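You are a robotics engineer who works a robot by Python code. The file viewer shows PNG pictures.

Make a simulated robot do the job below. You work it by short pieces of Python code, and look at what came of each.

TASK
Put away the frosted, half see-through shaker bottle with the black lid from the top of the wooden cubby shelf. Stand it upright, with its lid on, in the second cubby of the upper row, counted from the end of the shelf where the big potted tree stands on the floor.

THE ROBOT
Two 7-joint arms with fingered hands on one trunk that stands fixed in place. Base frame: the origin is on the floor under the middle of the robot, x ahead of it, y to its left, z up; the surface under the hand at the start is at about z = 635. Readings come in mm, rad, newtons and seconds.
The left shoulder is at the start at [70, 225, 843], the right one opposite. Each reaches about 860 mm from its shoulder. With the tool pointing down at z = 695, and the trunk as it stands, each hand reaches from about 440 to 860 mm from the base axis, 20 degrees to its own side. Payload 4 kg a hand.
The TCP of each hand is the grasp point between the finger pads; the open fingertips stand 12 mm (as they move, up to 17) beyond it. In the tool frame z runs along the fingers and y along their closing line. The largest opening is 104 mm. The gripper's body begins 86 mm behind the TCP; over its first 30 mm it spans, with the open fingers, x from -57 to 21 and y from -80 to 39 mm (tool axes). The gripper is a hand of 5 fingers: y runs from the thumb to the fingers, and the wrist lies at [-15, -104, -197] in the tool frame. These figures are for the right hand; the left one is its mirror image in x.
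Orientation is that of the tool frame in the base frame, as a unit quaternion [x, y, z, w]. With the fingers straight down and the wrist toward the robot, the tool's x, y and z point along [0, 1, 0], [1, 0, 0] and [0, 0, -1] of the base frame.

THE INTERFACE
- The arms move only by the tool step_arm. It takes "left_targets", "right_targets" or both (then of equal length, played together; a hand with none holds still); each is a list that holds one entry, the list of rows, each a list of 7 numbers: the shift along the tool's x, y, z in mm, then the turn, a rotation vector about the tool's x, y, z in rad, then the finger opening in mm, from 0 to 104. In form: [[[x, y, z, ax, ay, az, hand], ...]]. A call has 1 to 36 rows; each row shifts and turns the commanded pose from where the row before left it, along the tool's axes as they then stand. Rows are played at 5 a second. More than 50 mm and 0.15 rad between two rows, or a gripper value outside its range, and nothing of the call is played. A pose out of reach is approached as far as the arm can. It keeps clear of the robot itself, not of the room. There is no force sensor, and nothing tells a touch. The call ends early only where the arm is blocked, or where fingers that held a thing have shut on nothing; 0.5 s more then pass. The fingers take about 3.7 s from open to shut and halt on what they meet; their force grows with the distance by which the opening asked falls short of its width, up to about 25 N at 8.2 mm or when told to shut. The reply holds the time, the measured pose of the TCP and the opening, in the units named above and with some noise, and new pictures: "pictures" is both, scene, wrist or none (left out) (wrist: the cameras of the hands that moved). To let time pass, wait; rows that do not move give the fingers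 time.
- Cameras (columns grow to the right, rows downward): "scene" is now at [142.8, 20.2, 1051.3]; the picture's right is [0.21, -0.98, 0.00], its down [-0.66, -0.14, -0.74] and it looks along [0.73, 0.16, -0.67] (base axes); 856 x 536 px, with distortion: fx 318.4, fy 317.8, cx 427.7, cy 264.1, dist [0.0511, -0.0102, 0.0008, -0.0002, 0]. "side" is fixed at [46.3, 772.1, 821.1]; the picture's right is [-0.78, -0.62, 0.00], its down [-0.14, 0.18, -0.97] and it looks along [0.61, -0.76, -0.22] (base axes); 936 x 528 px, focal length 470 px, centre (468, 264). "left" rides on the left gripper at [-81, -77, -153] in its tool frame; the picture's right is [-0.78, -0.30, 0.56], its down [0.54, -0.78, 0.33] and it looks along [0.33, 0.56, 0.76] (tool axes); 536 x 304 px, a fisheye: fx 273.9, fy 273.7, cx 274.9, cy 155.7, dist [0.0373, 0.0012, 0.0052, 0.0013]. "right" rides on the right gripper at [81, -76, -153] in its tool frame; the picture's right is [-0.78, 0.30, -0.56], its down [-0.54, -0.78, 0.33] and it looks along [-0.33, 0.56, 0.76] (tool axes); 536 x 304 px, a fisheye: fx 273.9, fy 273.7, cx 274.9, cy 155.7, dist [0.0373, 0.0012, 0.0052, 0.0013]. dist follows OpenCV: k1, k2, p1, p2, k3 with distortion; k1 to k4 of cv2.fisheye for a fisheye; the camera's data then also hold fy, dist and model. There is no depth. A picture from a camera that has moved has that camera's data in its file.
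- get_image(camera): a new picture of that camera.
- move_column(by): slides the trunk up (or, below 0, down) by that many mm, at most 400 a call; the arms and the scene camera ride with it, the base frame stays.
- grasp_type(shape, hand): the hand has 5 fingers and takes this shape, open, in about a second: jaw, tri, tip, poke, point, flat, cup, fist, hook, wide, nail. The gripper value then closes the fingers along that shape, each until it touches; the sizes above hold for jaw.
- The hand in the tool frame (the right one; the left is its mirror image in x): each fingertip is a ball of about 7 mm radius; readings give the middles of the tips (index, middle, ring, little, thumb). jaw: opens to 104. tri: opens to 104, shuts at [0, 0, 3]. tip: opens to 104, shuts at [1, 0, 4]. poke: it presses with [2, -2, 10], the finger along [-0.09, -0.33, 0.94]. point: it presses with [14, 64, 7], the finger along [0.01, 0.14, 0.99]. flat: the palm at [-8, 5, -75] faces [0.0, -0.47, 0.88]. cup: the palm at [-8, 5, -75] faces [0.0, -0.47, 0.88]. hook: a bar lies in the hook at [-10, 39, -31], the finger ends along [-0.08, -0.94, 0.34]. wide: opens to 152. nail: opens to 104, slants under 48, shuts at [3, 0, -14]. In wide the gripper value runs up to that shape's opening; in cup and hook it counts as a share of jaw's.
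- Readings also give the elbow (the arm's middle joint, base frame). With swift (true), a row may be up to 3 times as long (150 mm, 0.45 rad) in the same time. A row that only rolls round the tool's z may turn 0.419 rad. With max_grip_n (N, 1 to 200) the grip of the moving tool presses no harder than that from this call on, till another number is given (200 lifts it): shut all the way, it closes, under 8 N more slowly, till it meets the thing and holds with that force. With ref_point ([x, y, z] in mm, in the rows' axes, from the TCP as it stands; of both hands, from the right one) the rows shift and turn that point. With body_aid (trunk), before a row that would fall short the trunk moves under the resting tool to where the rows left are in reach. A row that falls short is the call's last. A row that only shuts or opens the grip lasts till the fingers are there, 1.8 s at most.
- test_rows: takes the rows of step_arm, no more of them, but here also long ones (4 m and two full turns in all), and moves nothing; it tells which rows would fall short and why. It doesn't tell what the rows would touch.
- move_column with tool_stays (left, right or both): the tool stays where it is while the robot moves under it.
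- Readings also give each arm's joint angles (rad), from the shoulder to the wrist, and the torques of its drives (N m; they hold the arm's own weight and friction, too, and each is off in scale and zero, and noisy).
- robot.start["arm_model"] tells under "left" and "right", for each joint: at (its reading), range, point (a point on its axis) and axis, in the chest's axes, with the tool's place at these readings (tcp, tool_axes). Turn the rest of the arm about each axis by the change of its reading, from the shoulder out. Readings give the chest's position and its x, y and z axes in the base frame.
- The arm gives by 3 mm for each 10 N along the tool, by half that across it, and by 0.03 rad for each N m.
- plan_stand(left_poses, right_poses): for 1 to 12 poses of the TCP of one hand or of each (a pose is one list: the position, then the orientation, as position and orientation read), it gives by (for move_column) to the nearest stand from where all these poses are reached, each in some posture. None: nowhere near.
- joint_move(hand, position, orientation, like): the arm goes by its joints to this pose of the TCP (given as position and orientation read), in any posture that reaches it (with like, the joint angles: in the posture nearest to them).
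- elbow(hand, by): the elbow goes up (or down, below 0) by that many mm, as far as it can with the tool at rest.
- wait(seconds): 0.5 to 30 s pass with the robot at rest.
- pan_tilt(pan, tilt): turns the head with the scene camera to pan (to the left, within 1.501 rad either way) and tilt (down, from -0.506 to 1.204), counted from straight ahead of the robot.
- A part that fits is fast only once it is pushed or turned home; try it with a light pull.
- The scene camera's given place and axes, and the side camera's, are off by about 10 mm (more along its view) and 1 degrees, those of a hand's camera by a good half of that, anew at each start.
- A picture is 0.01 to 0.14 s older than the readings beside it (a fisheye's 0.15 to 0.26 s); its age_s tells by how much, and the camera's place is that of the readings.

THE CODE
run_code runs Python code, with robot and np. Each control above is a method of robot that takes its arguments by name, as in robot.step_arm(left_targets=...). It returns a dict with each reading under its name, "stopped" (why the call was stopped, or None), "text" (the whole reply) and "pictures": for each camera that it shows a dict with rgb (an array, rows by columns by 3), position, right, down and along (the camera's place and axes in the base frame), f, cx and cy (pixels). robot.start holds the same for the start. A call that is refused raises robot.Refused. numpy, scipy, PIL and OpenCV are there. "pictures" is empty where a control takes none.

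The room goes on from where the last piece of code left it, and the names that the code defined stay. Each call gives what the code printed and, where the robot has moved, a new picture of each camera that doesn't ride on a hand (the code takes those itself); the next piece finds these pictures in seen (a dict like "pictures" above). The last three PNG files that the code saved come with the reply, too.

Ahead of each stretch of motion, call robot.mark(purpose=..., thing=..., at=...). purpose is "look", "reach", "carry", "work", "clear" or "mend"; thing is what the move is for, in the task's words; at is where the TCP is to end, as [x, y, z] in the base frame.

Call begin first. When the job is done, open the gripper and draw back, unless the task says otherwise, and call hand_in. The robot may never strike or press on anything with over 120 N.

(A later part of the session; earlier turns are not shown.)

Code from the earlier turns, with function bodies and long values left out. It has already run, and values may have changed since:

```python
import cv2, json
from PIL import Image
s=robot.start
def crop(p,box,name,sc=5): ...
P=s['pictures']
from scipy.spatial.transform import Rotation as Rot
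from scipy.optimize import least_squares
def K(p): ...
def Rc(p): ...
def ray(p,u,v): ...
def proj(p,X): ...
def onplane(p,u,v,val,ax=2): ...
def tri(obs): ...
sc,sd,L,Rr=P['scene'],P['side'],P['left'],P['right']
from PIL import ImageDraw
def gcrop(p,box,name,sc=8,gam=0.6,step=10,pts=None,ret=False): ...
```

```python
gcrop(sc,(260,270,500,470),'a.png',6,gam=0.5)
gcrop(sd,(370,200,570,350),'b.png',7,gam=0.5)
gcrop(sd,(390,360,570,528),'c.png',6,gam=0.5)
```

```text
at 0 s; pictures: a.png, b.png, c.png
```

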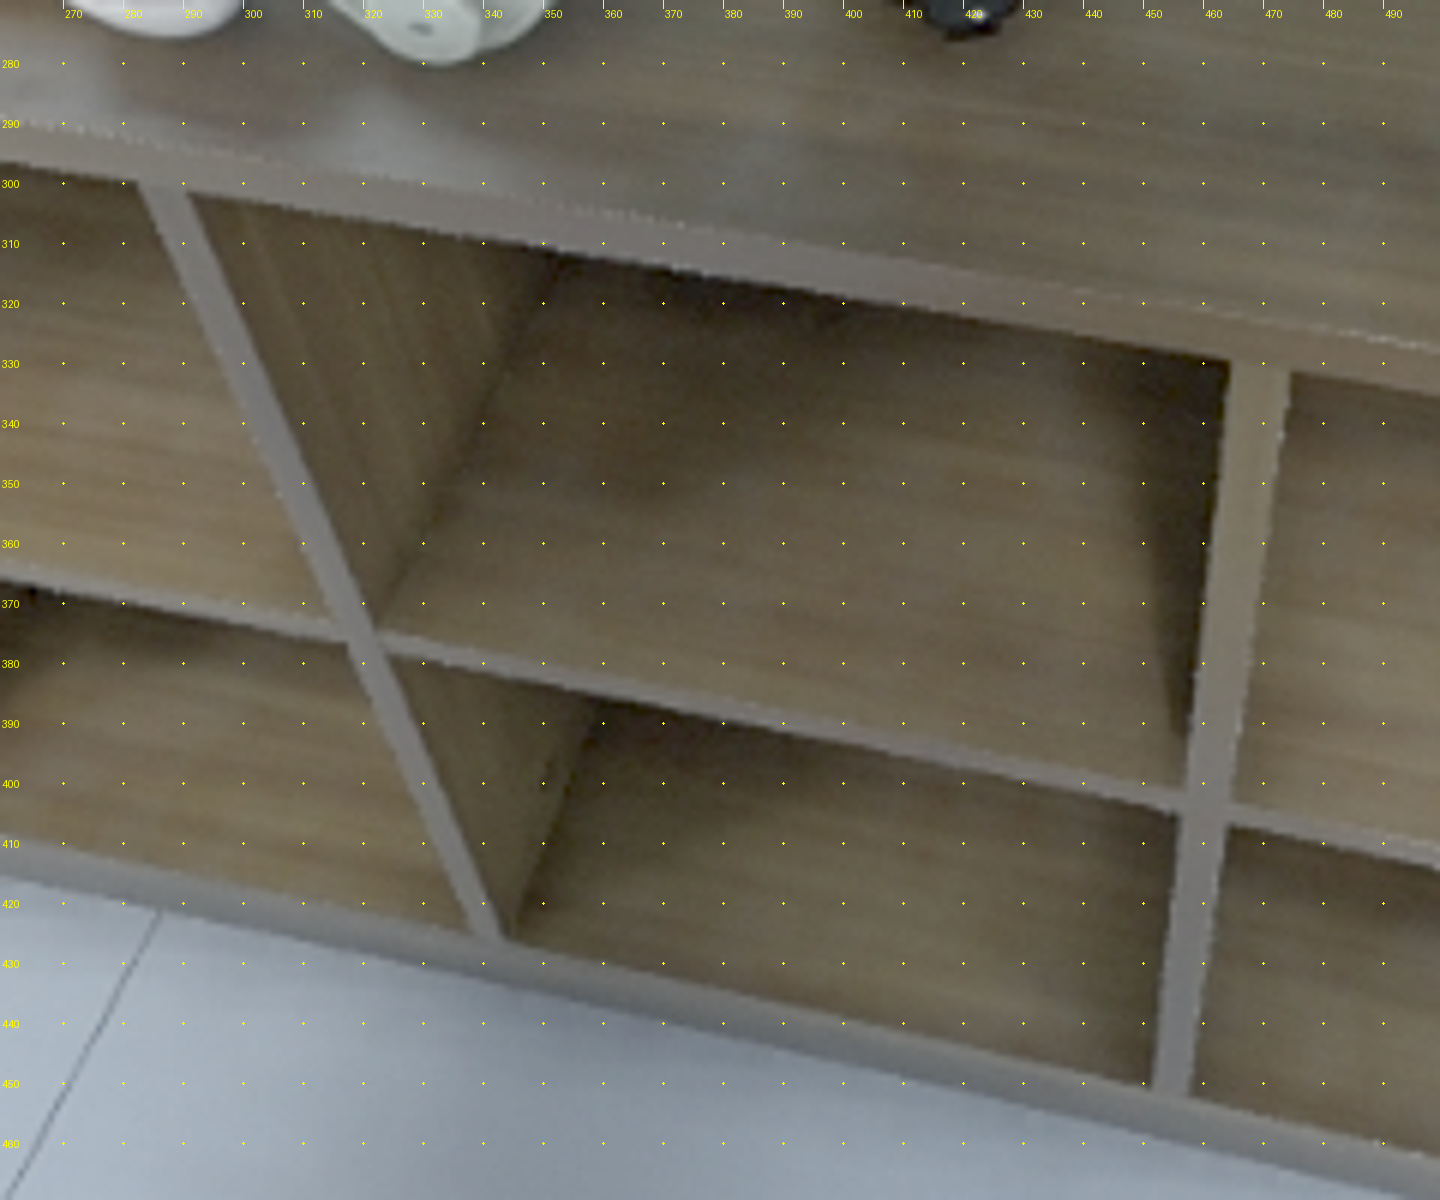

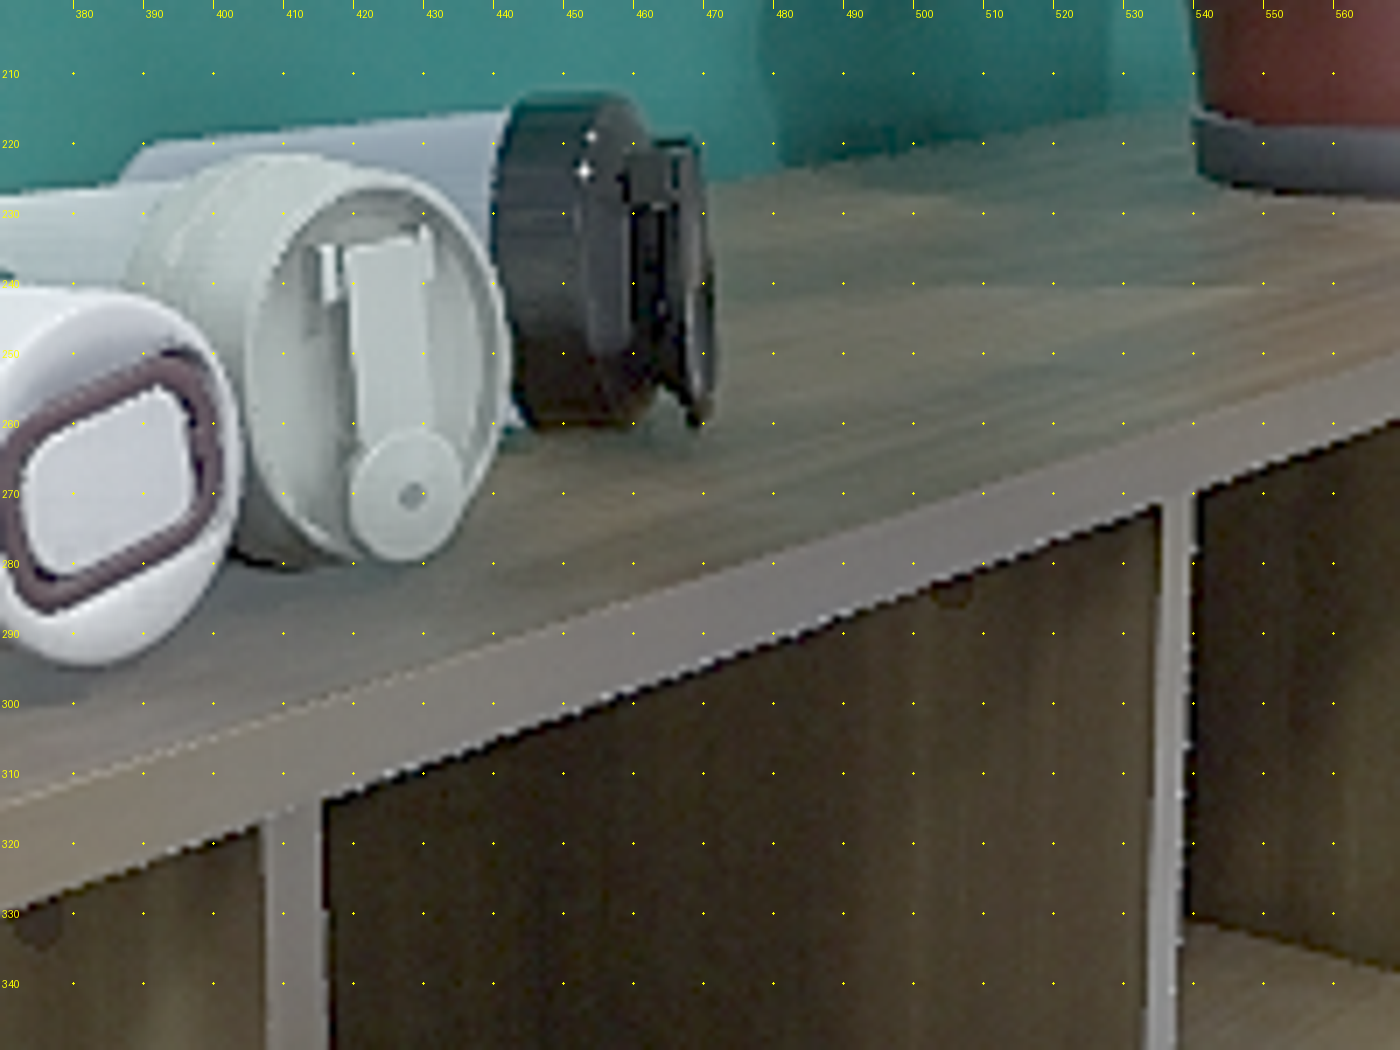

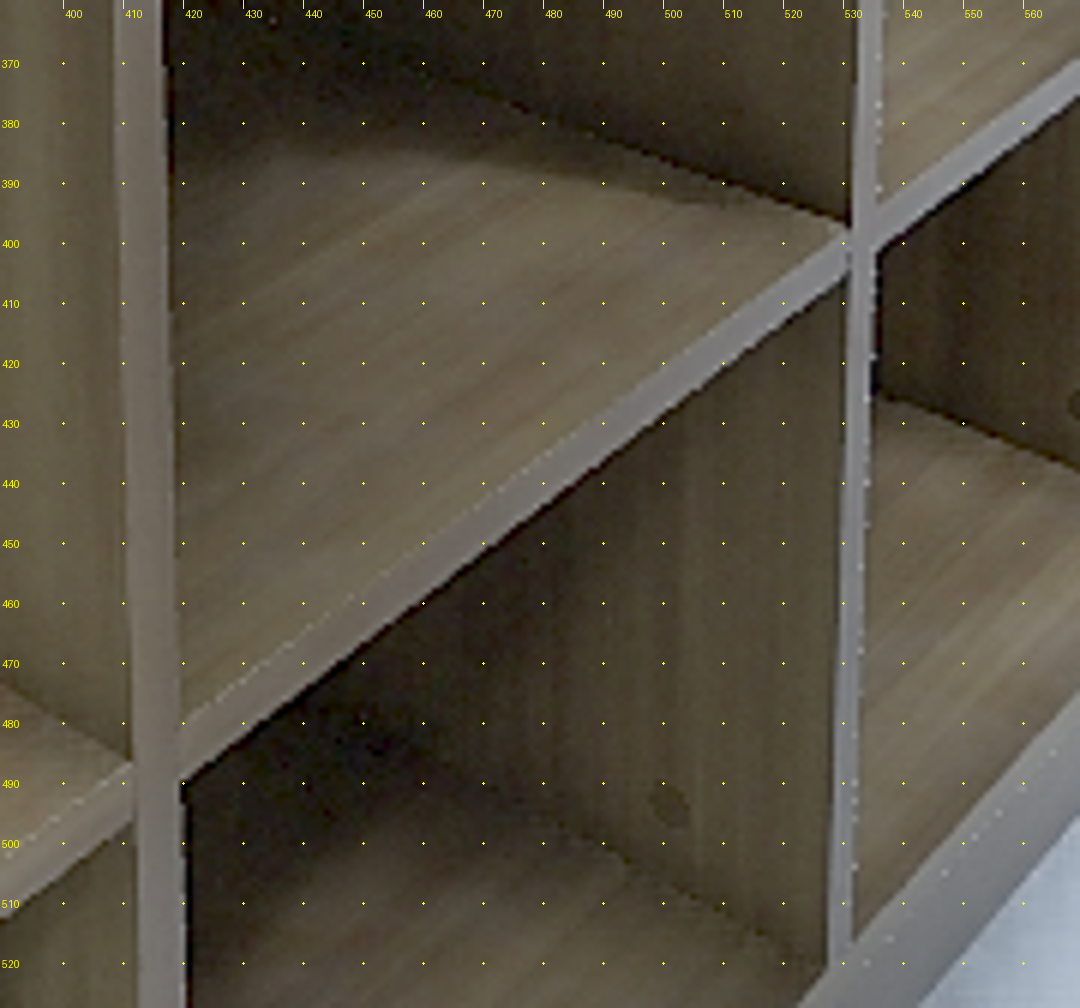

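```python
def adj(p,d):
    q=dict(p); R0=Rc(p); R=R0@Rot.from_rotvec(d[3:]).as_matrix()
    q['position']=np.array(p['position'])+R0@d[:3]; q['right'],q['down'],q['along']=R.T; return q
names=['xf','xb','zt','zc','zm','y1','pitch','t','yl','yaw','bx','by','bz','byaw','bp','r0','r1','l1','rl','l2']
v0=np.array([475,852,635,610,352,356,340,16,697,0, 745,200,671,-2.8,0.07,36,43,120,46,148.])
def circ(c,a,r,n=120):
    u=np.cross(a,[0,0,1.]) if abs(a[2])<0.9 else np.cross(a,[1,0,0.]);u/=np.linalg.norm(u);w=np.cross(a,u);t=np.linspace(0,2*np.pi,n,endpoint=False)
    return c+r*(np.outer(np.cos(t),u)+np.outer(np.sin(t),w))
def polyd(poly,pts):
    a=poly;b=np.roll(poly,-1,0);out=[]
    for p in np.array(pts,float):
        e=b-a;t=np.clip(((p-a)*e).sum(1)/((e*e).sum(1)+1e-12),0,1);q=a+e*t[:,None];d=np.linalg.norm(q-p,axis=1);i=d.argmin()
        out.append(d[i]*np.sign(e[i,0]*(p-a[i])[1]-e[i,1]*(p-a[i])[0]))
    return out
from scipy.spatial import ConvexHull
def hull(pts): return pts[ConvexHull(pts).vertices]
def lined(p,A,B,uv):
    o,d=ray(p,*uv);n=np.cross(A-o,B-o);n/=np.linalg.norm(n);return n@d*p['f']
body={'right':[(23,126),(30,110),(39,90),(48,69),(55,56),(63,50.7),(75,49.2),(90,53.5),(100,61.5),(106.8,73),(105,87),(100,111),(96,131),(94,144)],
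 'left':[(459,40),(440,35.3),(420,31.3),(408,29.6),(400,34),(395,43),(393.4,55),(396,65),(400,69),(420,77),(445,87.3)],
 'scene':[(392.5,238),(390.3,227),(389.3,218),(392,210.5),(400,204),(408,202.2),(415,203.7),(421,209),(426,217.5),(431,226)]}
lidlow={'right':[(25,127.4),(40,125),(60,128.5),(80,138),(92,146)],'left':[(461,40.5),(455,49),(450.3,60),(447.7,71),(447.3,84)],'scene':[(395,237),(400,231),(410,225.3),(420,224.2),(430,227)],'side':[(441.5,217),(440,228),(440.4,237)]}
lid={'right':[(19,130.5),(14,141),(10.5,155),(94.7,153),(93,168),(90.5,177)],'left':[(465,39.7),(472,42),(452,91),(460,94)],'scene':[(392.8,246),(395,259),(401,266.4),(442,248),(439,238),(437,260.5)],'side':[(447,212.6),(455,212.6),(447,260.5),(456,260.7)]}
def model(v):
    g=dict(zip(names,v)); c={k:adj(P[k],v[20+6*i:26+6*i]) for i,k in enumerate(['scene','side','left','right'])}
    return g,c
def res(v):
    g,c=model(v); r=[]
    Rz=Rot.from_rotvec([0,0,g['yaw']]).as_matrix()
    def W(x,y,z): return Rz@(np.array([x,y,z])-[475,187,0])+[475,187,0]
    xf,zt,zc,zm,y1,pi_,t=[g[k] for k in ['xf','zt','zc','zm','y1','pitch','t']];y2=y1-pi_;y3=y2-pi_
    def pt(k,X,uv,w=1): r.extend((proj(c[k],X)[0]-uv)*w/0.6)
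    pt('scene',W(xf,y1+t/2,zc),(282.3,299.8));pt('scene',W(xf,y1-t/2,zc),(290.5,301.2));pt('scene',W(xf,y2+t/2,zc),(464.5,329.5));pt('scene',W(xf,y2-t/2,zc),(474.6,331.3))
    pt('scene',W(xf,y1-t/2,zm),(321.7,373.8));pt('scene',W(xf,y1-t/2,zm-t),(323.6,377.8));pt('scene',W(xf,y1+t/2,zm-t),(317.3,376.8));pt('scene',W(xf,y2+t/2,zm),(456.5,401.2));pt('scene',W(xf,y2+t/2,zm-t),(456,405.2));pt('scene',W(xf,y2-t/2,zm-t),(464,406.7))
    pt('side',W(xf,y1+t/2,zc),(406.7,317));pt('side',W(xf,y1-t/2,zc),(415.6,314));pt('side',W(xf,y2+t/2,zc),(535.4,271.5));pt('side',W(xf,y2-t/2,zc),(540.5,269.7))
    pt('side',W(xf,y1-t/2,zm),(419.3,480.5));pt('side',W(xf,y1+t/2,zm),(411.3,486.3));pt('side',W(xf,y1-t/2,zm-t),(419.5,489.7));pt('side',W(xf,y2+t/2,zm),(531.3,397));pt('side',W(xf,y2+t/2,zm-t),(531,405));pt('side',W(xf,y2-t/2,zm-t),(535.5,401.3))
    pt('scene',W(xf,y3,zc),(701,371),.5);pt('side',W(xf,y3,zc),(608.5,247),.5);pt('scene',W(xf,y3,zm-t/2),(629,440),.5);pt('side',W(xf,y3,zm-t/2),(601.5,349),.5)
    pt('scene',W(xf,g['yl'],zt),(113.5,267.5),.5);pt('side',W(xf,g['yl'],zt),(94,405),.5);pt('left',W(xf,g['yl'],zt),(234.7,285.4),.5)
    pt('left',W(xf,y1,zc),(396.5,210.5),.4);pt('left',W(xf,y1,zm-t/2),(415,227),.4)
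    def ln(k,x,z,uvs,w=1):
        for uv in uvs: r.append(lined(c[k],W(x,0,z),W(x,500,z),uv)*w/0.6)
    ln('scene',xf,zt,[(270,291),(360,305),(490,326.3)]);ln('side',xf,zt,[(380,311),(420,298),(470,281.7)])
    ln('right',xf,zt,[(0,251),(87,303)],.5)
    ln('scene',g['xb'],zt,[(241,177.5),(380,193),(450,199),(650,217.5)],.6);ln('right',g['xb'],zt,[(110,0),(283,122.5)],.5);ln('left',g['xb'],zt,[(398,0),(240,115)],.5);ln('side',g['xb'],zt,[(4,308),(475,225),(530,216.5)],.5)
    a=np.array([np.cos(g['byaw'])*np.cos(g['bp']),np.sin(g['byaw'])*np.cos(g['bp']),np.sin(g['bp'])]);b=np.array([g['bx'],g['by'],g['bz']])
    for k in body: r.extend(np.array(polyd(hull(proj(c[k],np.vstack([circ(b,a,g['r0']),circ(b+a*g['l1'],a,g['r1'])]))),body[k]))/0.6)
    for k in lid: r.extend(np.array(polyd(hull(proj(c[k],np.vstack([circ(b+a*g['l2'],a,g['rl']),circ(b+a*g['l1'],a,g['rl'])]))),lid[k]))/0.8)
    for k in lidlow: r.extend(np.array(polyd(proj(c[k],circ(b+a*g['l1'],a,g['rl'])),lidlow[k]))/0.6)
    r.append((b[2]-g['r0']-zt)/1.);r.append((b[2]+a[2]*g['l1']-g['rl']-zt)/1.)
    r.append((zt-635)/3)
    for i in range(4):
        d=v[20+6*i:26+6*i];k=1 if i<2 else .6
        r.extend(d[:3]/(np.array([7,7,12])*k));r.extend(d[3:]/(0.012*k))
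    return np.array(r)
sol=least_squares(res,np.r_[v0,np.zeros(24)],x_scale='jac',loss='soft_l1')
g,C=model(sol.x);cov=np.linalg.inv(sol.jac.T@sol.jac)
for n,x,e in zip(names,sol.x,np.sqrt(np.diag(cov))): print(n,round(x,3),round(e,3))
print(sol.x[20:].reshape(4,6),np.sqrt(np.mean(sol.fun**2)));print(sol.fun)
CAL=dict(zip(['scene','side','left','right'],sol.x[20:].reshape(4,6)))
```

```text
xf 474.892 3.632
xb 852.116 5.785
zt 634.961 2.658
zc 614.617 2.813
zm 358.705 4.737
y1 358.281 3.725
pitch 332.297 3.239
t 16.615 0.587
yl 699.939 6.111
yaw 0.001 0.005
bx 693.641 4.29
by 189.01 3.495
bz 671.432 2.66
byaw -2.701 0.006
bp 0.086 0.008
r0 36.57 0.506
r1 40.838 0.553
l1 105.876 1.455
rl 43.727 0.543
l2 127.785 2.371
[[-1.354 -2.452  6.302  0.004 -0.004  0.008]
 [-1.381  2.275 -6.117  0.004 -0.001 -0.004]
 [ 2.175 -0.821 -4.557 -0.003  0.003 -0.004]
 [-0.418 -0.397 -1.73   0.     0.002  0.004]] 0.5280167215630438
[-1.087 -0.107 -0.599 -0.204 -0.117  0.074 -0.163 -0.086  0.868  0.998  0.322  0.41  -0.081 -0.038  0.292  0.344  0.501 -0.468 -0.322 -0.316  0.13   0.472
  0.145  0.203  0.835 -0.064 -0.133  0.263  0.149 -0.628 -0.017 -0.287  0.181  0.45   0.132  0.166  0.174 -0.444 -0.163  0.246  0.252 -0.095 -0.111 -1.045
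 -1.291  0.56  -0.256 -0.621  0.473 -0.382 -0.433 -1.555  0.343  0.732 -0.318 -0.033 -1.46  -0.221 -0.291 -0.223 -0.561  0.05   0.274  0.636 -0.51  -0.234
 -0.527 -1.155 -0.106  0.205  0.96   0.011  0.168 -0.008 -0.35   0.096 -0.8   -0.023 -0.169  0.03  -0.446  0.584  0.319 -0.184 -0.179  0.916  0.002 -0.16
  0.547  0.863  0.085  0.694 -0.874 -0.975  0.065 -0.332 -0.976 -0.349  0.537 -0.31  -0.21  -0.549  0.075 -0.077  0.346  0.381  0.323 -0.135 -0.352 -0.105
 -0.235 -0.417  0.16  -0.314  0.575 -0.175 -0.664 -0.188  0.952  1.383  0.767  0.948 -0.012 -0.664 -0.109  0.034  0.079  0.194 -0.027  0.559  0.595  0.163
 -0.494  0.737  0.533 -1.059  1.32  -0.507 -0.488  0.174  0.203 -0.327  0.729  0.566  0.508  0.021 -0.074  0.376 -0.446 -1.254 -0.099  1.811 -0.013 -0.193
 -0.35   0.525  0.357 -0.35   0.675 -0.197  0.325 -0.51   0.328 -0.115 -0.302  0.518 -0.196 -0.633 -0.462  0.443 -0.488 -0.1   -0.095 -0.24   0.001  0.21
  0.561]
at 0 s; pictures: none, as the robot has not moved
```

```python
bp=0.075
ax=np.array([np.cos(g['byaw'])*np.cos(bp),np.sin(g['byaw'])*np.cos(bp),np.sin(bp)]);b0=np.array([g['bx'],g['by'],g['bz']])
lat=np.cross(ax,[0,0,1.]);lat/=np.linalg.norm(lat);up=np.cross(lat,ax);print(ax,lat,up)
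def bf(X): return np.array([(X-b0)@ax,(X-b0)@lat,(X-b0)@up])
for n,o in {'tabtip':[(C['left'],415,88),(C['scene'],374,236),(C['right'],7,94)],'tabcorner':[(C['left'],420,89.5),(C['scene'],377.5,238.5),(C['right'],10.5,102)],'tabroot':[(C['left'],437,110.5),(C['scene'],367.5,254.3)],
   'hingeL':[(C['scene'],412,244),(C['right'],31,169),(C['left'],477,69),(C['side'],465.5,221)],'captip':[(C['scene'],421,275.5),(C['side'],469.5,260),(C['right'],53,194.5)]}.items():
    X,e=tri(o);print(n,X,e,bf(X))
# white bottle body
wb={'right':[(7,90),(20,75),(35,59),(47,48),(48.5,40),(42,22),(30,11.5),(21,10),(0,21)],
    'left':[(380,71),(395,84),(405,93),(367,62.5),(355,66),(346,80),(348,89),(362,111),(377,135)],
    'scene':[(370.5,234),(375,224.5),(378.8,215),(375,205.5),(368,200),(361,198.7),(354,202),(340,215),(328,226)]}
def resw(v):
    a=np.array([np.cos(v[3])*np.cos(v[4]),np.sin(v[3])*np.cos(v[4]),np.sin(v[4])]);r=[]
    for k in wb: r.extend(polyd(hull(proj(C[k],np.vstack([circ(v[:3],a,v[5]),circ(v[:3]+a*170,a,v[6])]))),wb[k]))
    r.append((v[2]-v[5]-635)/2);return r
sw=least_squares(resw,[710,280,670,3.1,0.07,33,42],x_scale='jac');print(sw.x,sw.fun)
v=sw.x;aw=np.array([np.cos(v[3])*np.cos(v[4]),np.sin(v[3])*np.cos(v[4]),np.sin(v[4])])
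for t in range(0,171,20):
    c=v[:3]+aw*t;r=v[5]+(v[6]-v[5])*t/170;lw=np.cross(aw,[0,0,1]);print(t,bf(c-lw*r))
gcrop(sc,(0,0,230,180),'a.png',6);gcrop(sc,(460,0,660,220),'b.png',5);gcrop(sd,(290,0,470,100),'c.png',7)
```

```text
[-0.902 -0.425  0.075] [-0.426  0.905  0.   ] [0.068 0.032 0.997]
tabtip [609.999 229.059 682.159] [np.float64(2.4), np.float64(2.2), np.float64(3.2)] [59.234 71.878  6.306]
tabcorner [606.782 222.061 677.553] [np.float64(2.7), np.float64(0.7), np.float64(2.8)] [64.765 66.919  1.272]
tabroot [554.786 223.21  680.794] [np.float64(0.5), np.float64(0.5)] [111.425  90.119   1.016]
hingeL [559.734 140.527 712.105] [np.float64(0.9), np.float64(2.0), np.float64(1.7), np.float64(1.6)] [144.448  13.213  29.934]
captip [560.04  127.167 640.582] [np.float64(0.2), np.float64(0.8), np.float64(0.7)] [144.491   0.996 -41.794]
[701.317 286.307 668.415   3.183   0.14   31.812  40.177] [ 0.608  1.367  1.349 -0.29  -0.625 -0.741  0.27   0.1   -2.088 -0.47  -0.72  -0.638  0.396  1.046  1.074  0.173 -0.285 -1.011 -1.041 -0.358 -0.459 -0.076
 -0.116  0.005  0.648  1.135  1.445  0.802]
0 [-36.298  55.722  -0.298]
20 [-17.514  62.519   1.092]
40 [ 1.269 69.316  2.481]
60 [20.053 76.113  3.871]
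80 [38.836 82.909  5.261]
100 [57.62  89.706  6.651]
120 [76.403 96.503  8.041]
140 [ 95.187 103.3     9.431]
160 [113.97  110.097  10.821]
at 0 s; pictures: a.png, b.png, c.png
```

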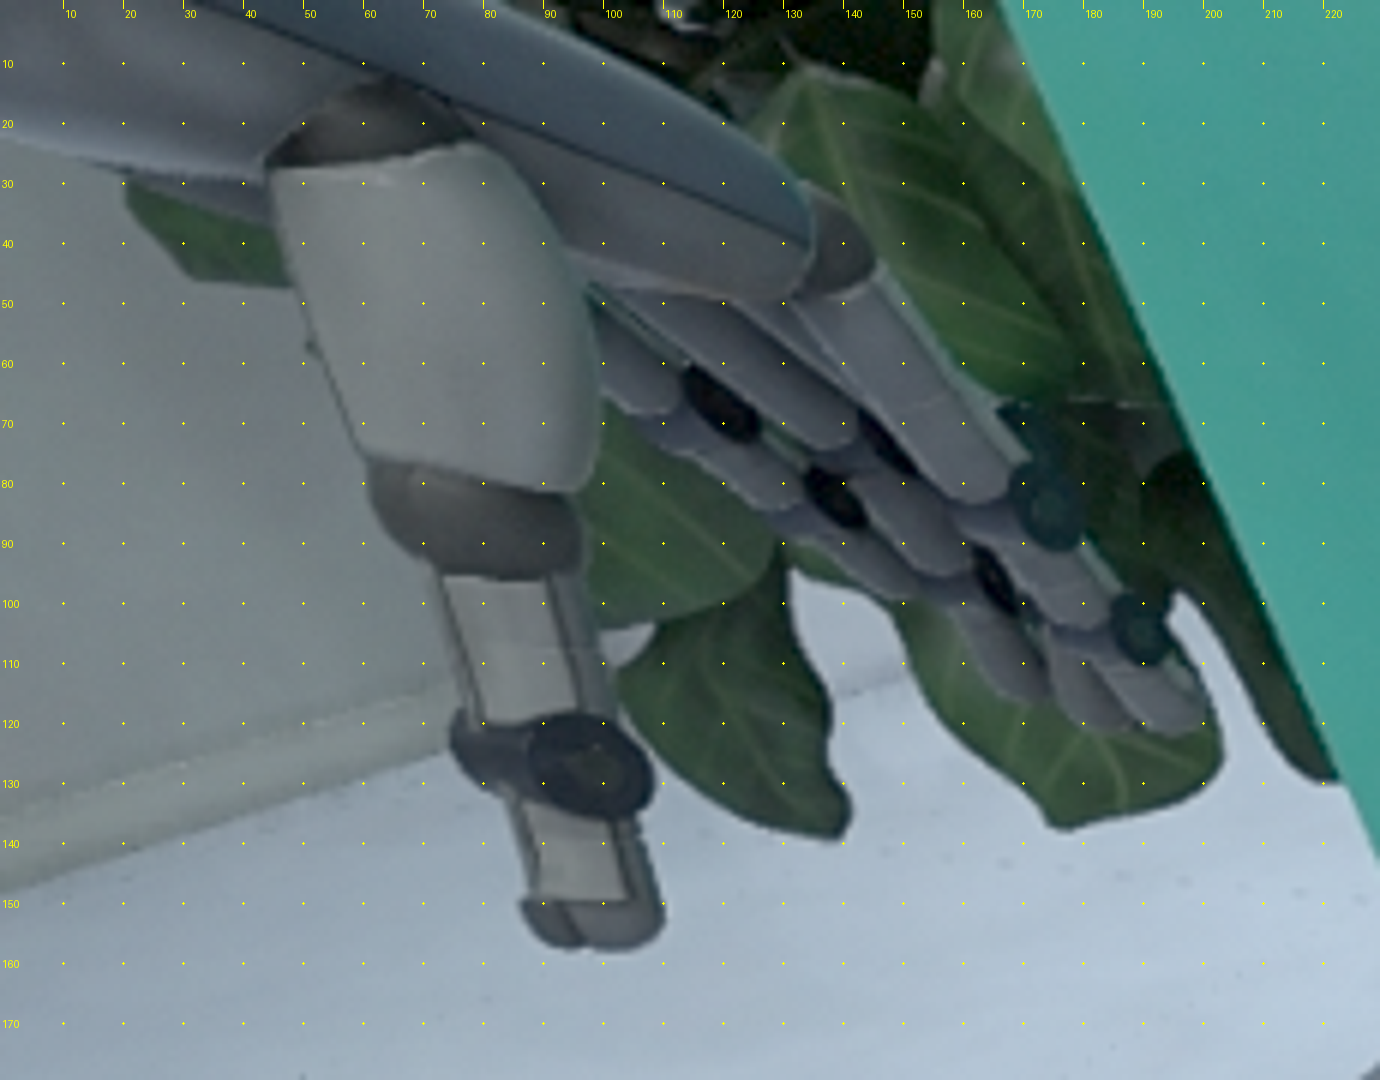

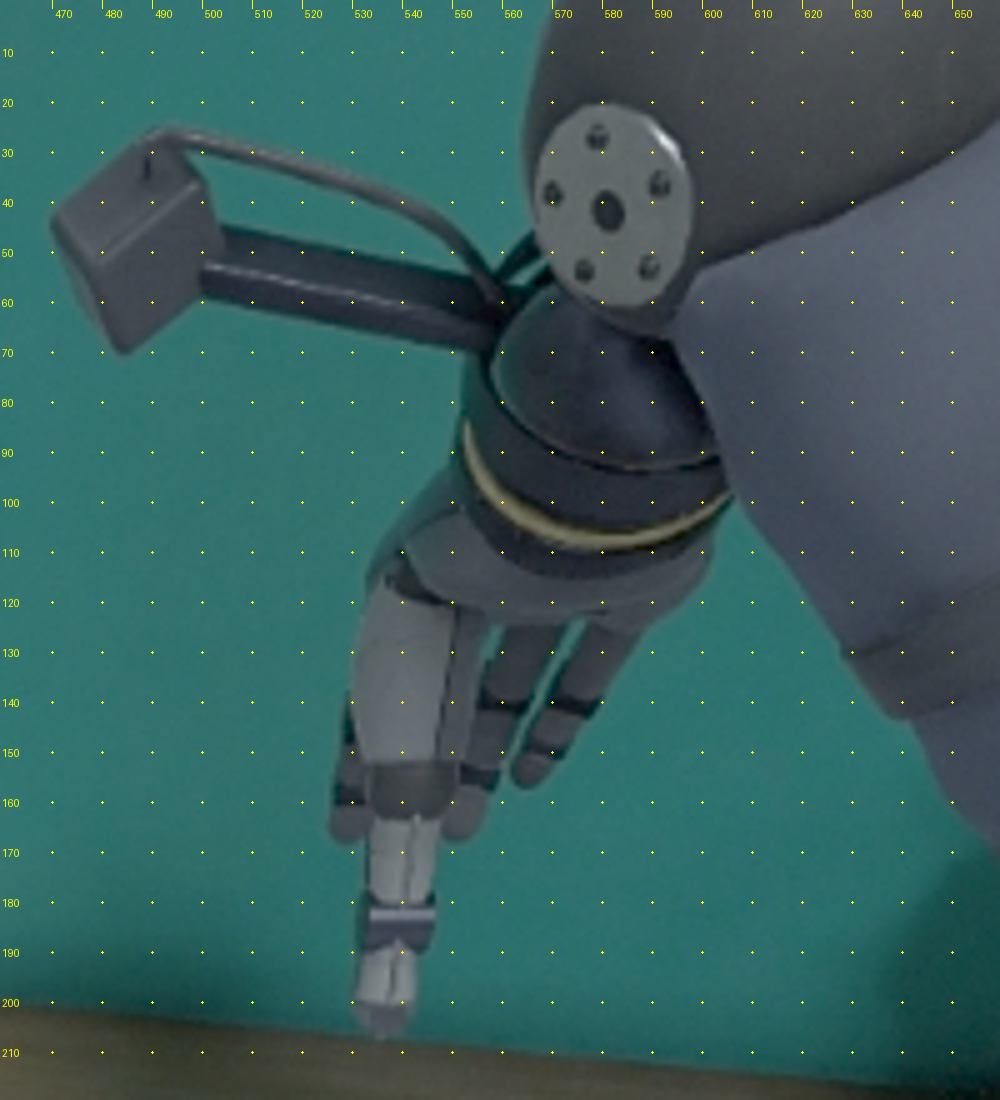

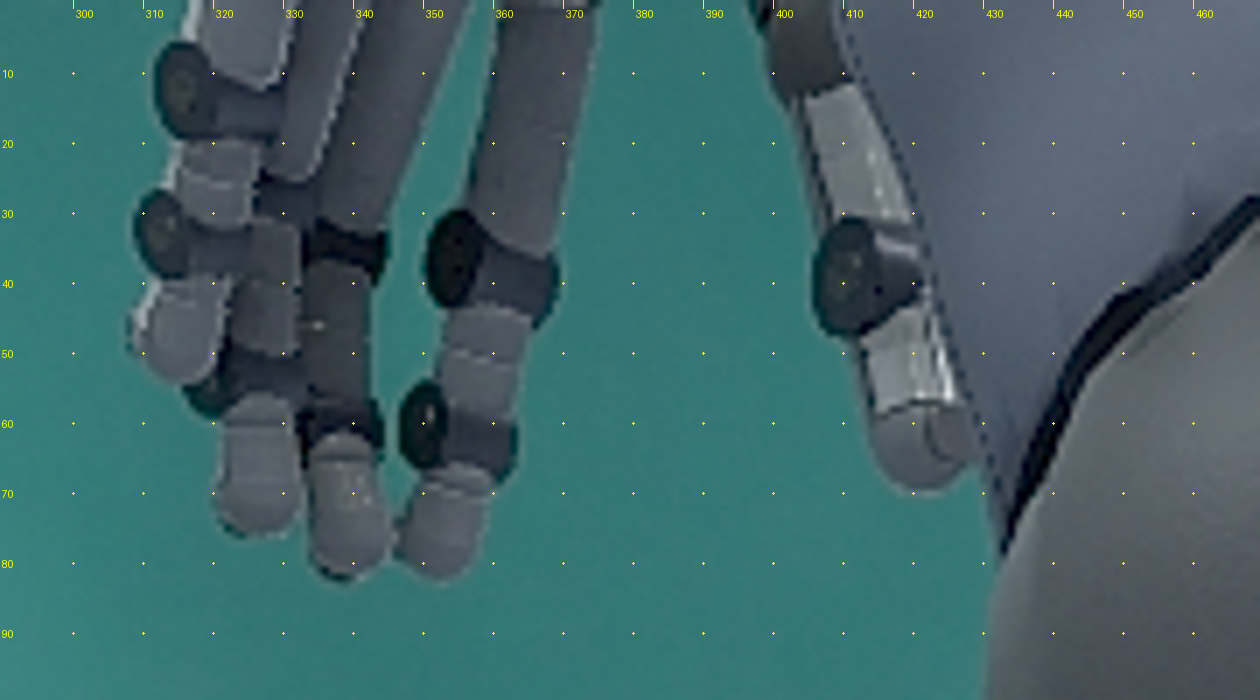

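```python
def pose(r,h='left'): return np.array(r[h+'_position'],float),Rot.from_quat(r[h+'_orientation']).as_matrix()
pL,RL=pose(s)
def toolplane(cam,u,v,x,p=None,R=None):
    p=pL if p is None else p;R=RL if R is None else R
    o,d=ray(cam,u,v);o=R.T@(o-p);d=R.T@d;return o+d*(x-o[0])/d[0]
tips=np.array(s['left_fingertips'])@RL.T+pL
for k in ['scene','side','left']: print(k,proj(C[k],tips))
pR,RR=pose(s,'right');tipsR=np.array(s['right_fingertips'])@RR.T+pR
for k in ['scene','right']: print(k,proj(C[k],tipsR))
for n,o in {'thumb tip':[(C['scene'],98.5,149),(C['side'],421,63),(C['left'],296,282)],'thumb ip':[(C['scene'],91,125),(C['side'],414.5,38.5),(C['left'],283,267)],'thumb mcp':[(C['scene'],80,82),(C['side'],406,4),(C['left'],240,244)],
  'index tip':[(C['scene'],194,116),(C['side'],352,77),(C['left'],255,134)],'index dip':[(C['scene'],185,104),(C['side'],355,61)],'index pip':[(C['scene'],168,84),(C['side'],360,38)]}.items():
    X,e=tri(o);print(n,RL.T@(X-pL),e)
for n,uv,x in [('thumb base',(63,25),-3),('thenar inner',(98,60),-3),('thenar inner2',(85,30),-3),('thenar inner3',(97,80),-3),('index mcp',(136,40),-10),('palm',(110,48),-10)]:
    print(n,toolplane(C['scene'],*uv,x))
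for n,uv,x in [('thenar',(195,167),-3),('thenar',(220,183),-3),('thenar',(240,210),-3),('thenar',(250,228),-3),('index mcp',(190,110),-10)]:
    print(n,toolplane(C['left'],*uv,x))
```

```text
scene [[192.678 118.457]
 [181.433 118.126]
 [169.606 113.826]
 [146.919  96.958]
 [ 99.384 154.894]]
side [[354.832  76.836]
 [341.955  75.985]
 [328.945  70.822]
 [317.067  49.251]
 [423.5    64.224]]
left [[256.707 141.394]
 [241.578 152.562]
 [224.88  159.866]
 [196.506 165.774]
 [298.423 287.101]]
scene [[530.554 165.47 ]
 [541.104 166.704]
 [552.801 165.384]
 [566.524 154.423]
 [536.461 202.782]]
right [[287.55  138.954]
 [302.146 150.192]
 [319.594 159.843]
 [348.111 163.338]
 [242.931 285.918]]
thumb tip [ -0.232 -55.46   -0.363] [np.float64(2.0), np.float64(1.4), np.float64(0.8)]
thumb ip [ -3.405 -47.656 -22.205] [np.float64(2.7), np.float64(3.1), np.float64(4.4)]
thumb mcp [ -4.54  -35.382 -55.914] [np.float64(1.6), np.float64(3.2), np.float64(4.2)]
index tip [-6.605 63.134  1.356] [np.float64(1.6), np.float64(0.8), np.float64(1.5)]
index dip [ -6.765  56.566 -14.623] [np.float64(0.0), np.float64(0.0)]
index pip [ -7.575  46.89  -38.101] [np.float64(0.1), np.float64(0.1)]
thumb base [ -3.    -19.728 -97.435]
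thenar inner [ -3.     -8.623 -69.84 ]
thenar inner2 [ -3.     -4.066 -92.377]
thenar inner3 [ -3.    -20.441 -55.491]
index mcp [-10.     34.049 -80.743]
palm [-10.      3.366 -78.023]
thenar [ -3.      6.963 -69.166]
thenar [ -3.      2.508 -51.316]
thenar [ -3.    -12.153 -39.18 ]
thenar [ -3.    -22.802 -34.418]
index mcp [-10.     42.019 -73.821]
at 0 s; pictures: none, as the robot has not moved
```

```python
gcrop(L,(170,90,330,304),'a.png',5,gam=0.5,pts=proj(C['left'],tips));gcrop(Rr,(220,90,380,304),'b.png',5,gam=0.5,pts=proj(C['right'],tipsR))
```

```text
at 0 s; pictures: a.png, b.png
```

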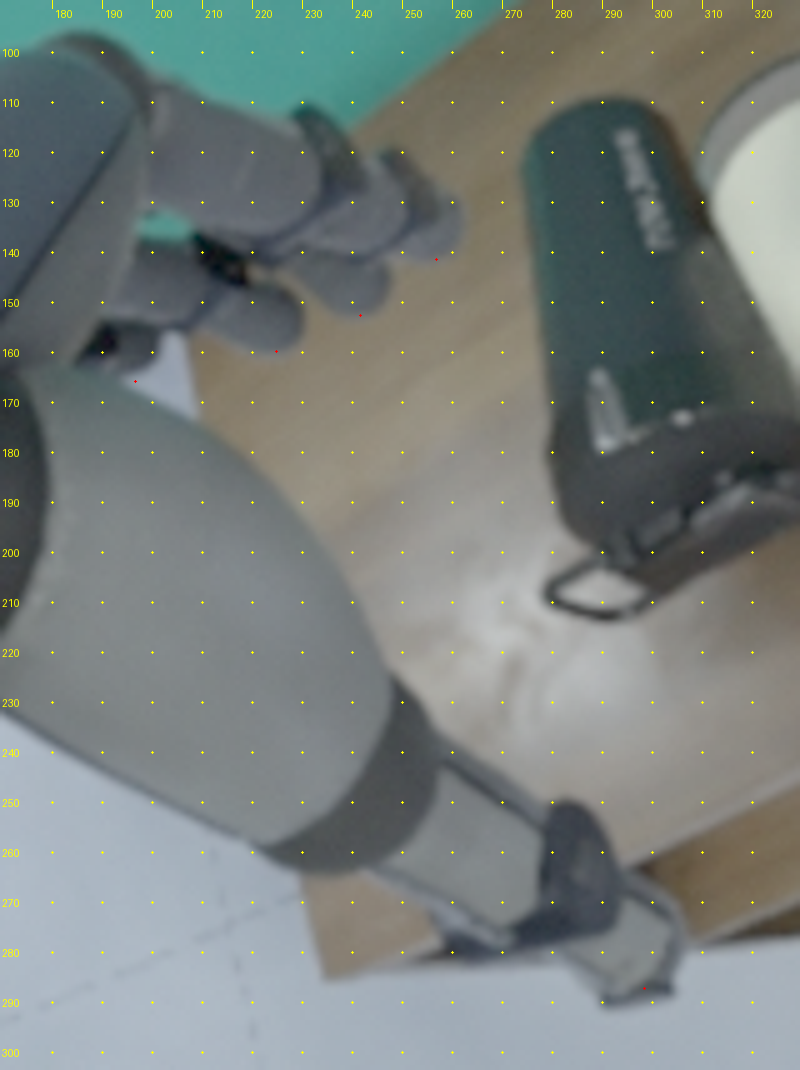

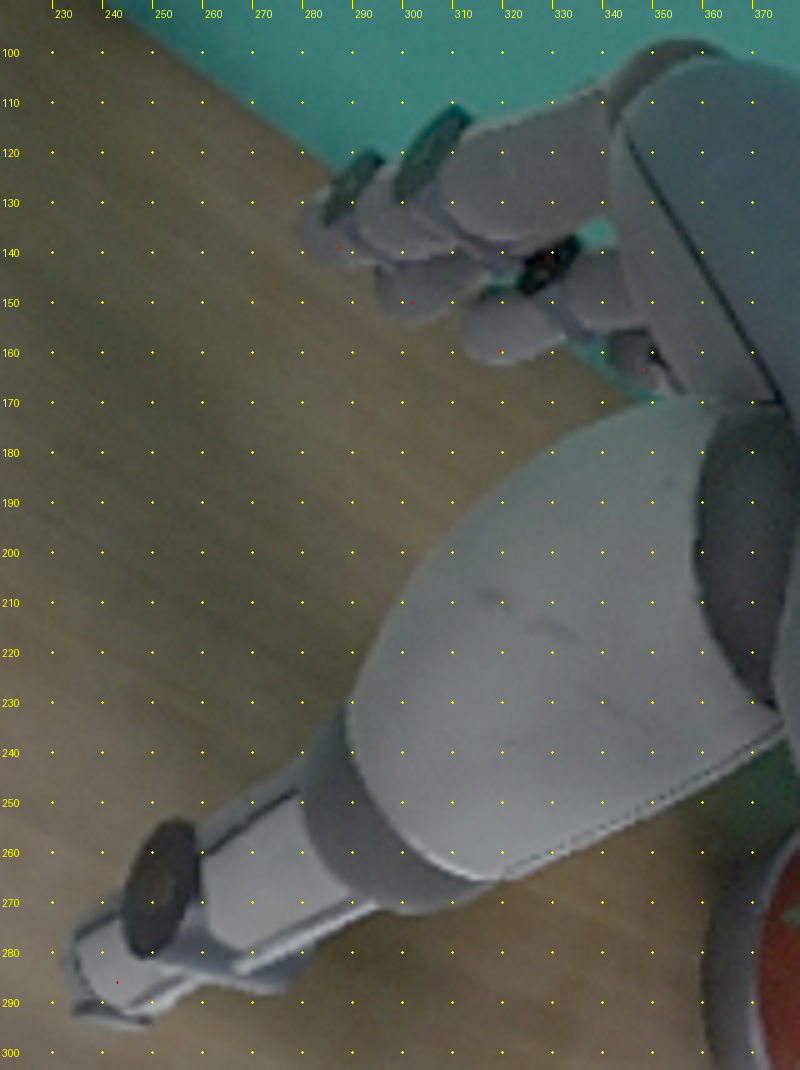

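```python
tn=np.array([[6,58.7,3],[-11,58.9,4],[-27.8,59.6,0.2],[-43.1,56.9,-19],[0,-59.3,2.4]])
tips=(tn*[-1,1,1])@RL.T+pL;tipsR=tn@RR.T+pR
tobs=[('left',tips[0],(255,134.5)),('left',tips[1],(240.5,145.5)),('left',tips[2],(223.3,152.8)),('left',tips[3],(195,157.5)),('left',tips[4],(295.5,280.5)),
('right',tipsR[0],(286.3,135.5)),('right',tipsR[1],(301.5,147.3)),('right',tipsR[2],(319,155.3)),('right',tipsR[4],(243.3,283)),
('scene',tips[0],(194.3,115.7)),('scene',tips[1],(183.5,115.3)),('scene',tips[2],(171,110.5)),('scene',tips[4],(100,148.5)),
('scene',tipsR[0],(529.3,164)),('scene',tipsR[2],(551.7,163.3)),('scene',tipsR[3],(565.2,153.2)),('scene',tipsR[4],(536,201)),
('side',tips[0],(352.2,76.5)),('side',tips[1],(338.8,76.3)),('side',tips[2],(326.3,70)),('side',tips[3],(315,48.3)),('side',tips[4],(421,63))]
def res2(v):
    g,c=model(v);r=list(res(v))
    for k,X,uv in tobs:
        dist=np.linalg.norm(X-c[k]['position']);r.extend((proj(c[k],X)[0]-uv)*dist/c[k]['f']/1.2)
    return np.array(r)
sol=least_squares(res2,sol.x,x_scale='jac',loss='soft_l1')
g,C=model(sol.x);cov=np.linalg.inv(sol.jac.T@sol.jac)
for n,x,e in zip(names,sol.x,np.sqrt(np.diag(cov))): print(n,round(x,3),round(e,3))
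print(sol.x[20:].reshape(4,6),np.sqrt(np.mean(sol.fun**2)));print(sol.fun[-44:])
CAL=dict(zip(['scene','side','left','right'],sol.x[20:].reshape(4,6)))
ax=np.array([np.cos(g['byaw'])*np.cos(bp),np.sin(g['byaw'])*np.cos(bp),np.sin(bp)]);b0=np.array([g['bx'],g['by'],g['bz']])
lat=np.cross(ax,[0,0,1.]);lat/=np.linalg.norm(lat);up=np.cross(lat,ax)
AM=s['arm_model']['left'];chest=np.array(s['chest position'])
def fk(q):
    R=np.eye(3);t=np.zeros(3);pts=[];axs=[]
    for i in range(7):
        a=np.array(AM['axis'][i]);a=a/np.linalg.norm(a);p=np.array(AM['point'][i]);pts.append(R@p+t+chest);axs.append(R@a)
        Ri=Rot.from_rotvec(a*(q[i]-AM['at'][i])).as_matrix();t=R@(p-Ri@p)+t;R=R@Ri
    return R@np.array(AM['tcp'])+t+chest,R@np.array(AM['tool_axes']).T,np.array(pts),np.array(axs)
rng=np.array(AM['range'])
def ik(p,R,q0,w=3):
    def f(q):
        pp,RR_,_,_=fk(q);return np.r_[pp-p,300*Rot.from_matrix(RR_@R.T).as_rotvec(),w*(q-q0)]
    r=least_squares(f,np.clip(q0,rng[:,0]+1e-3,rng[:,1]-1e-3),bounds=(rng[:,0],rng[:,1]));return r.x,np.linalg.norm(r.fun[:6])
Rg=np.stack([-ax,-lat,-up],1);print(np.linalg.det(Rg))
H=82
pg=b0+H*ax-3*up
def Rpl(th):
    th=np.radians(th);return np.stack([[0,0,-1.],[-np.sin(th),np.cos(th),0],[np.cos(th),np.sin(th),0]],1)
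from scipy.spatial.transform import Slerp
def rint(Ra,Rb,t): return Ra@Rot.from_rotvec(t*Rot.from_matrix(Ra.T@Rb).as_rotvec()).as_matrix()
keys=[(pL,RL),(pg+110*up,Rg),(pg,Rg),(pg+[0,0,100],Rg),(np.array([480,170,780]),rint(Rg,Rpl(-80),.4)),(np.array([395,180,660]),rint(Rg,Rpl(-80),.85)),(np.array([395,180,470]),Rpl(-75)),(np.array([575,175,460]),Rpl(-55))]
q=np.array(AM['at'])
for (pa,Ra),(pb,Rb) in zip(keys,keys[1:]):
    for t in np.linspace(0,1,8)[1:]: q,e=ik(pa+(pb-pa)*t,rint(Ra,Rb,t),q)
    o=fk(q);print(pb,q,round(e,2),'elbow',o[2][3].round(),'wrist',o[2][5].round())
def rows(p,R,poses,gaps):
    out=[]
    for (pn,Rn),gp in zip(poses,np.broadcast_to(gaps,(len(poses),))):
        out.append([*map(float,R.T@(pn-p)),*map(float,Rot.from_matrix(R.T@Rn).as_rotvec()),float(gp)]);p,R=pn,Rn
    return out
print(robot.test_rows(left_targets=[rows(pL,RL,keys[1:],100)])['text'])
```

```text
xf 472.352 0.873
xb 851.802 2.649
zt 632.003 1.167
zc 611.562 1.21
zm 354.381 2.145
y1 357.053 0.773
pitch 333.681 1.027
t 16.643 0.575
yl 700.465 1.573
yaw 0.005 0.003
bx 692.447 1.448
by 188.399 0.724
bz 668.414 1.274
byaw -2.699 0.005
bp 0.087 0.008
r0 36.768 0.387
r1 41.147 0.411
l1 106.828 1.053
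rl 43.979 0.382
l2 128.899 2.069
[[ 0.609  2.206  4.021  0.006 -0.006  0.004]
 [ 5.02   4.481 -9.536  0.003 -0.006 -0.005]
 [ 3.251  5.108 -5.836 -0.001  0.005 -0.01 ]
 [-0.32   2.362 -2.133  0.001  0.003  0.002]] 0.5811343638759688
[-0.031 -0.119 -0.068  0.167 -0.121  0.901  0.192  0.638  0.03  -0.523  0.408 -0.034  0.181 -0.123  0.246  0.276 -0.442 -0.232  0.312 -0.096 -0.384  0.038
 -0.847  0.629  0.918  2.535  0.402 -0.265  0.134  0.294  0.535 -0.247 -0.587 -0.305 -0.425 -0.169  0.904 -1.051  0.245 -0.28  -0.221  0.187 -0.718 -0.101]
1.0000000000000002
[625.8   156.817 781.257] [ 1.386  0.467 -0.698  1.179  1.466 -1.684 -0.48 ] 0.02 elbow [369. 362. 804.] wrist [608. 264. 977.]
[618.352 153.287 671.567] [ 1.15   0.525 -0.716  1.316  1.42  -1.525 -0.519] 0.0 elbow [344. 379. 738.] wrist [600. 260. 867.]
[618.352 153.287 771.567] [ 1.352  0.483 -0.696  1.238  1.467 -1.671 -0.454] 0.0 elbow [366. 367. 794.] wrist [600. 260. 967.]
[480 170 780] [ 0.753  0.855 -0.246  1.918  1.774 -1.337  0.258] 0.01 elbow [236. 471. 697.] wrist [445. 358. 896.]
[395 180 660] [-0.357  0.556  0.302  2.242  1.786 -0.863  0.335] 0.01 elbow [ -8. 405. 578.] wrist [287. 376. 671.]
[395 180 470] [-0.43   0.128  0.249  1.749  1.962 -0.906 -0.269] 0.01 elbow [-47. 272. 539.] wrist [243. 343. 455.]
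[575 175 460] [-0.035 -0.038  0.204  1.454  1.813 -0.536 -0.314] 0.01 elbow [ 79. 217. 514.] wrist [376. 277. 445.]
every row is in reach
left fingertips at the last pose, as now bent (base frame): [[624.0, 205.0, 467.0], [625.0, 204.0, 450.0], [623.0, 208.0, 433.0], [610.0, 222.0, 418.0], [527.0, 138.0, 461.0]]
at 0 s; pictures: scene, side
```

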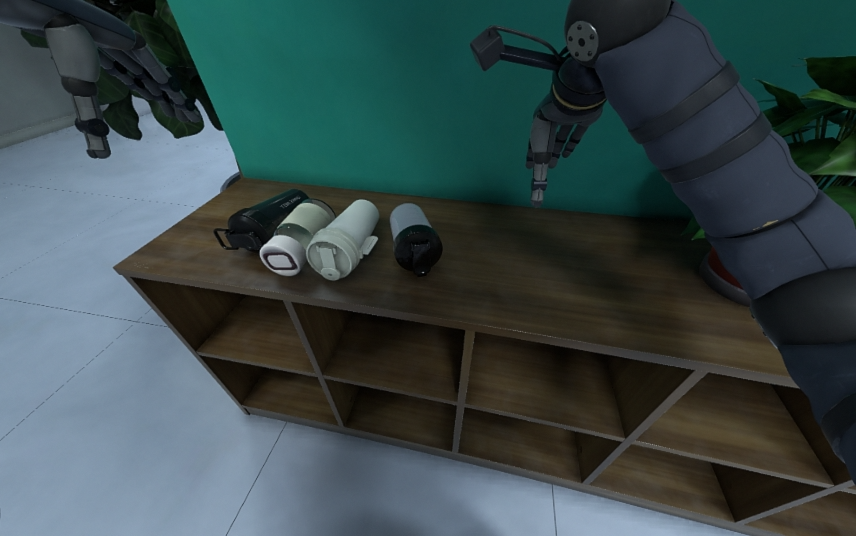

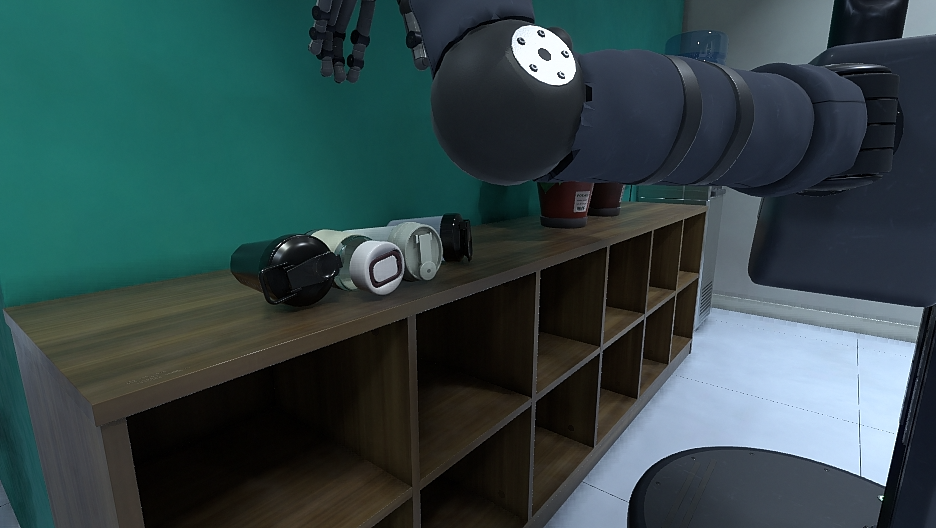

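```python
from scipy.special import comb
def bez(cp,t):
    cp=np.array(cp,float);n=len(cp)-1;return sum(comb(n,i)*t**i*(1-t)**(n-i)*cp[i] for i in range(n+1))
def sm(t): t=np.clip(t,0,1);return t*t*(3-2*t)
cmd=[pL.copy(),Rot.from_quat([.7071,.7071,0,0]).as_matrix()]
def show(r):
    print(r['stopped']);
    for k in ['time_s','left_position','left_orientation','left_finger_gap','left_fingertips','left_joint angles','left_joint torques','left_elbow','chest position']: print(k,r[k])
    p,R=pose(r);print('err',p-cmd[0],Rot.from_matrix(R@cmd[1].T).as_rotvec())
def go(poses,gaps,**kw):
    rw=rows(cmd[0],cmd[1],poses,gaps);a=np.array(rw)
    print('max step',np.linalg.norm(a[:,:3],axis=1).max(),np.linalg.norm(a[:,3:6],axis=1).max())
    r=robot.step_arm(left_targets=[rw],**kw);cmd[0],cmd[1]=poses[-1];show(r);return r
pre=pg+75*up
N=15
ps=[(bez([pL,pL+[90,-150,0],pre+90*up,pre],sm(t)),rint(cmd[1],Rg,sm(t/0.9))) for t in np.arange(1,N+1)/N]
robot.mark(purpose='reach',thing='frosted shaker bottle with the black lid',at=pg.round().tolist())
r=go(ps,100)
L1=robot.get_image(camera='left')['pictures']['left'];L1c=adj(L1,CAL['left'])
def bpts(b,a): return np.vstack([circ(b,a,g['r0']),circ(b+a*g['l1'],a,g['rl']),circ(b+a*g['l2'],a,g['rl'])])
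gcrop(L1,(0,0,536,304),'a.png',3,gam=0.6,step=20,pts=proj(L1c,bpts(b0,ax)))
```

```text
max step 40.95318091924478 0.12520709727262716
None
time_s 3.5
left_position [624.1, 154.9, 747.8]
left_orientation [0.975, 0.22, -0.038, 0.008]
left_finger_gap 100.6
left_fingertips [[-6.4, 55.2, 4.1], [10.3, 56.7, 3.8], [27.8, 58.6, -0.2], [43.2, 55.8, -18.8], [-0.4, -57.9, 1.8]]
left_joint angles [1.393, 0.552, -0.885, 1.223, 1.592, -1.539, -0.482]
left_joint torques [17.41, 0.6, 5.86, 1.68, 0.43, 0.59, -0.06]
left_elbow [358.3, 382.5, 806.3]
chest position [1.4, 0.4, 843.7]
err [ 0.67  -0.794  1.444] [-0.     0.003  0.001]
at 4 s; pictures: scene, side, a.png
```

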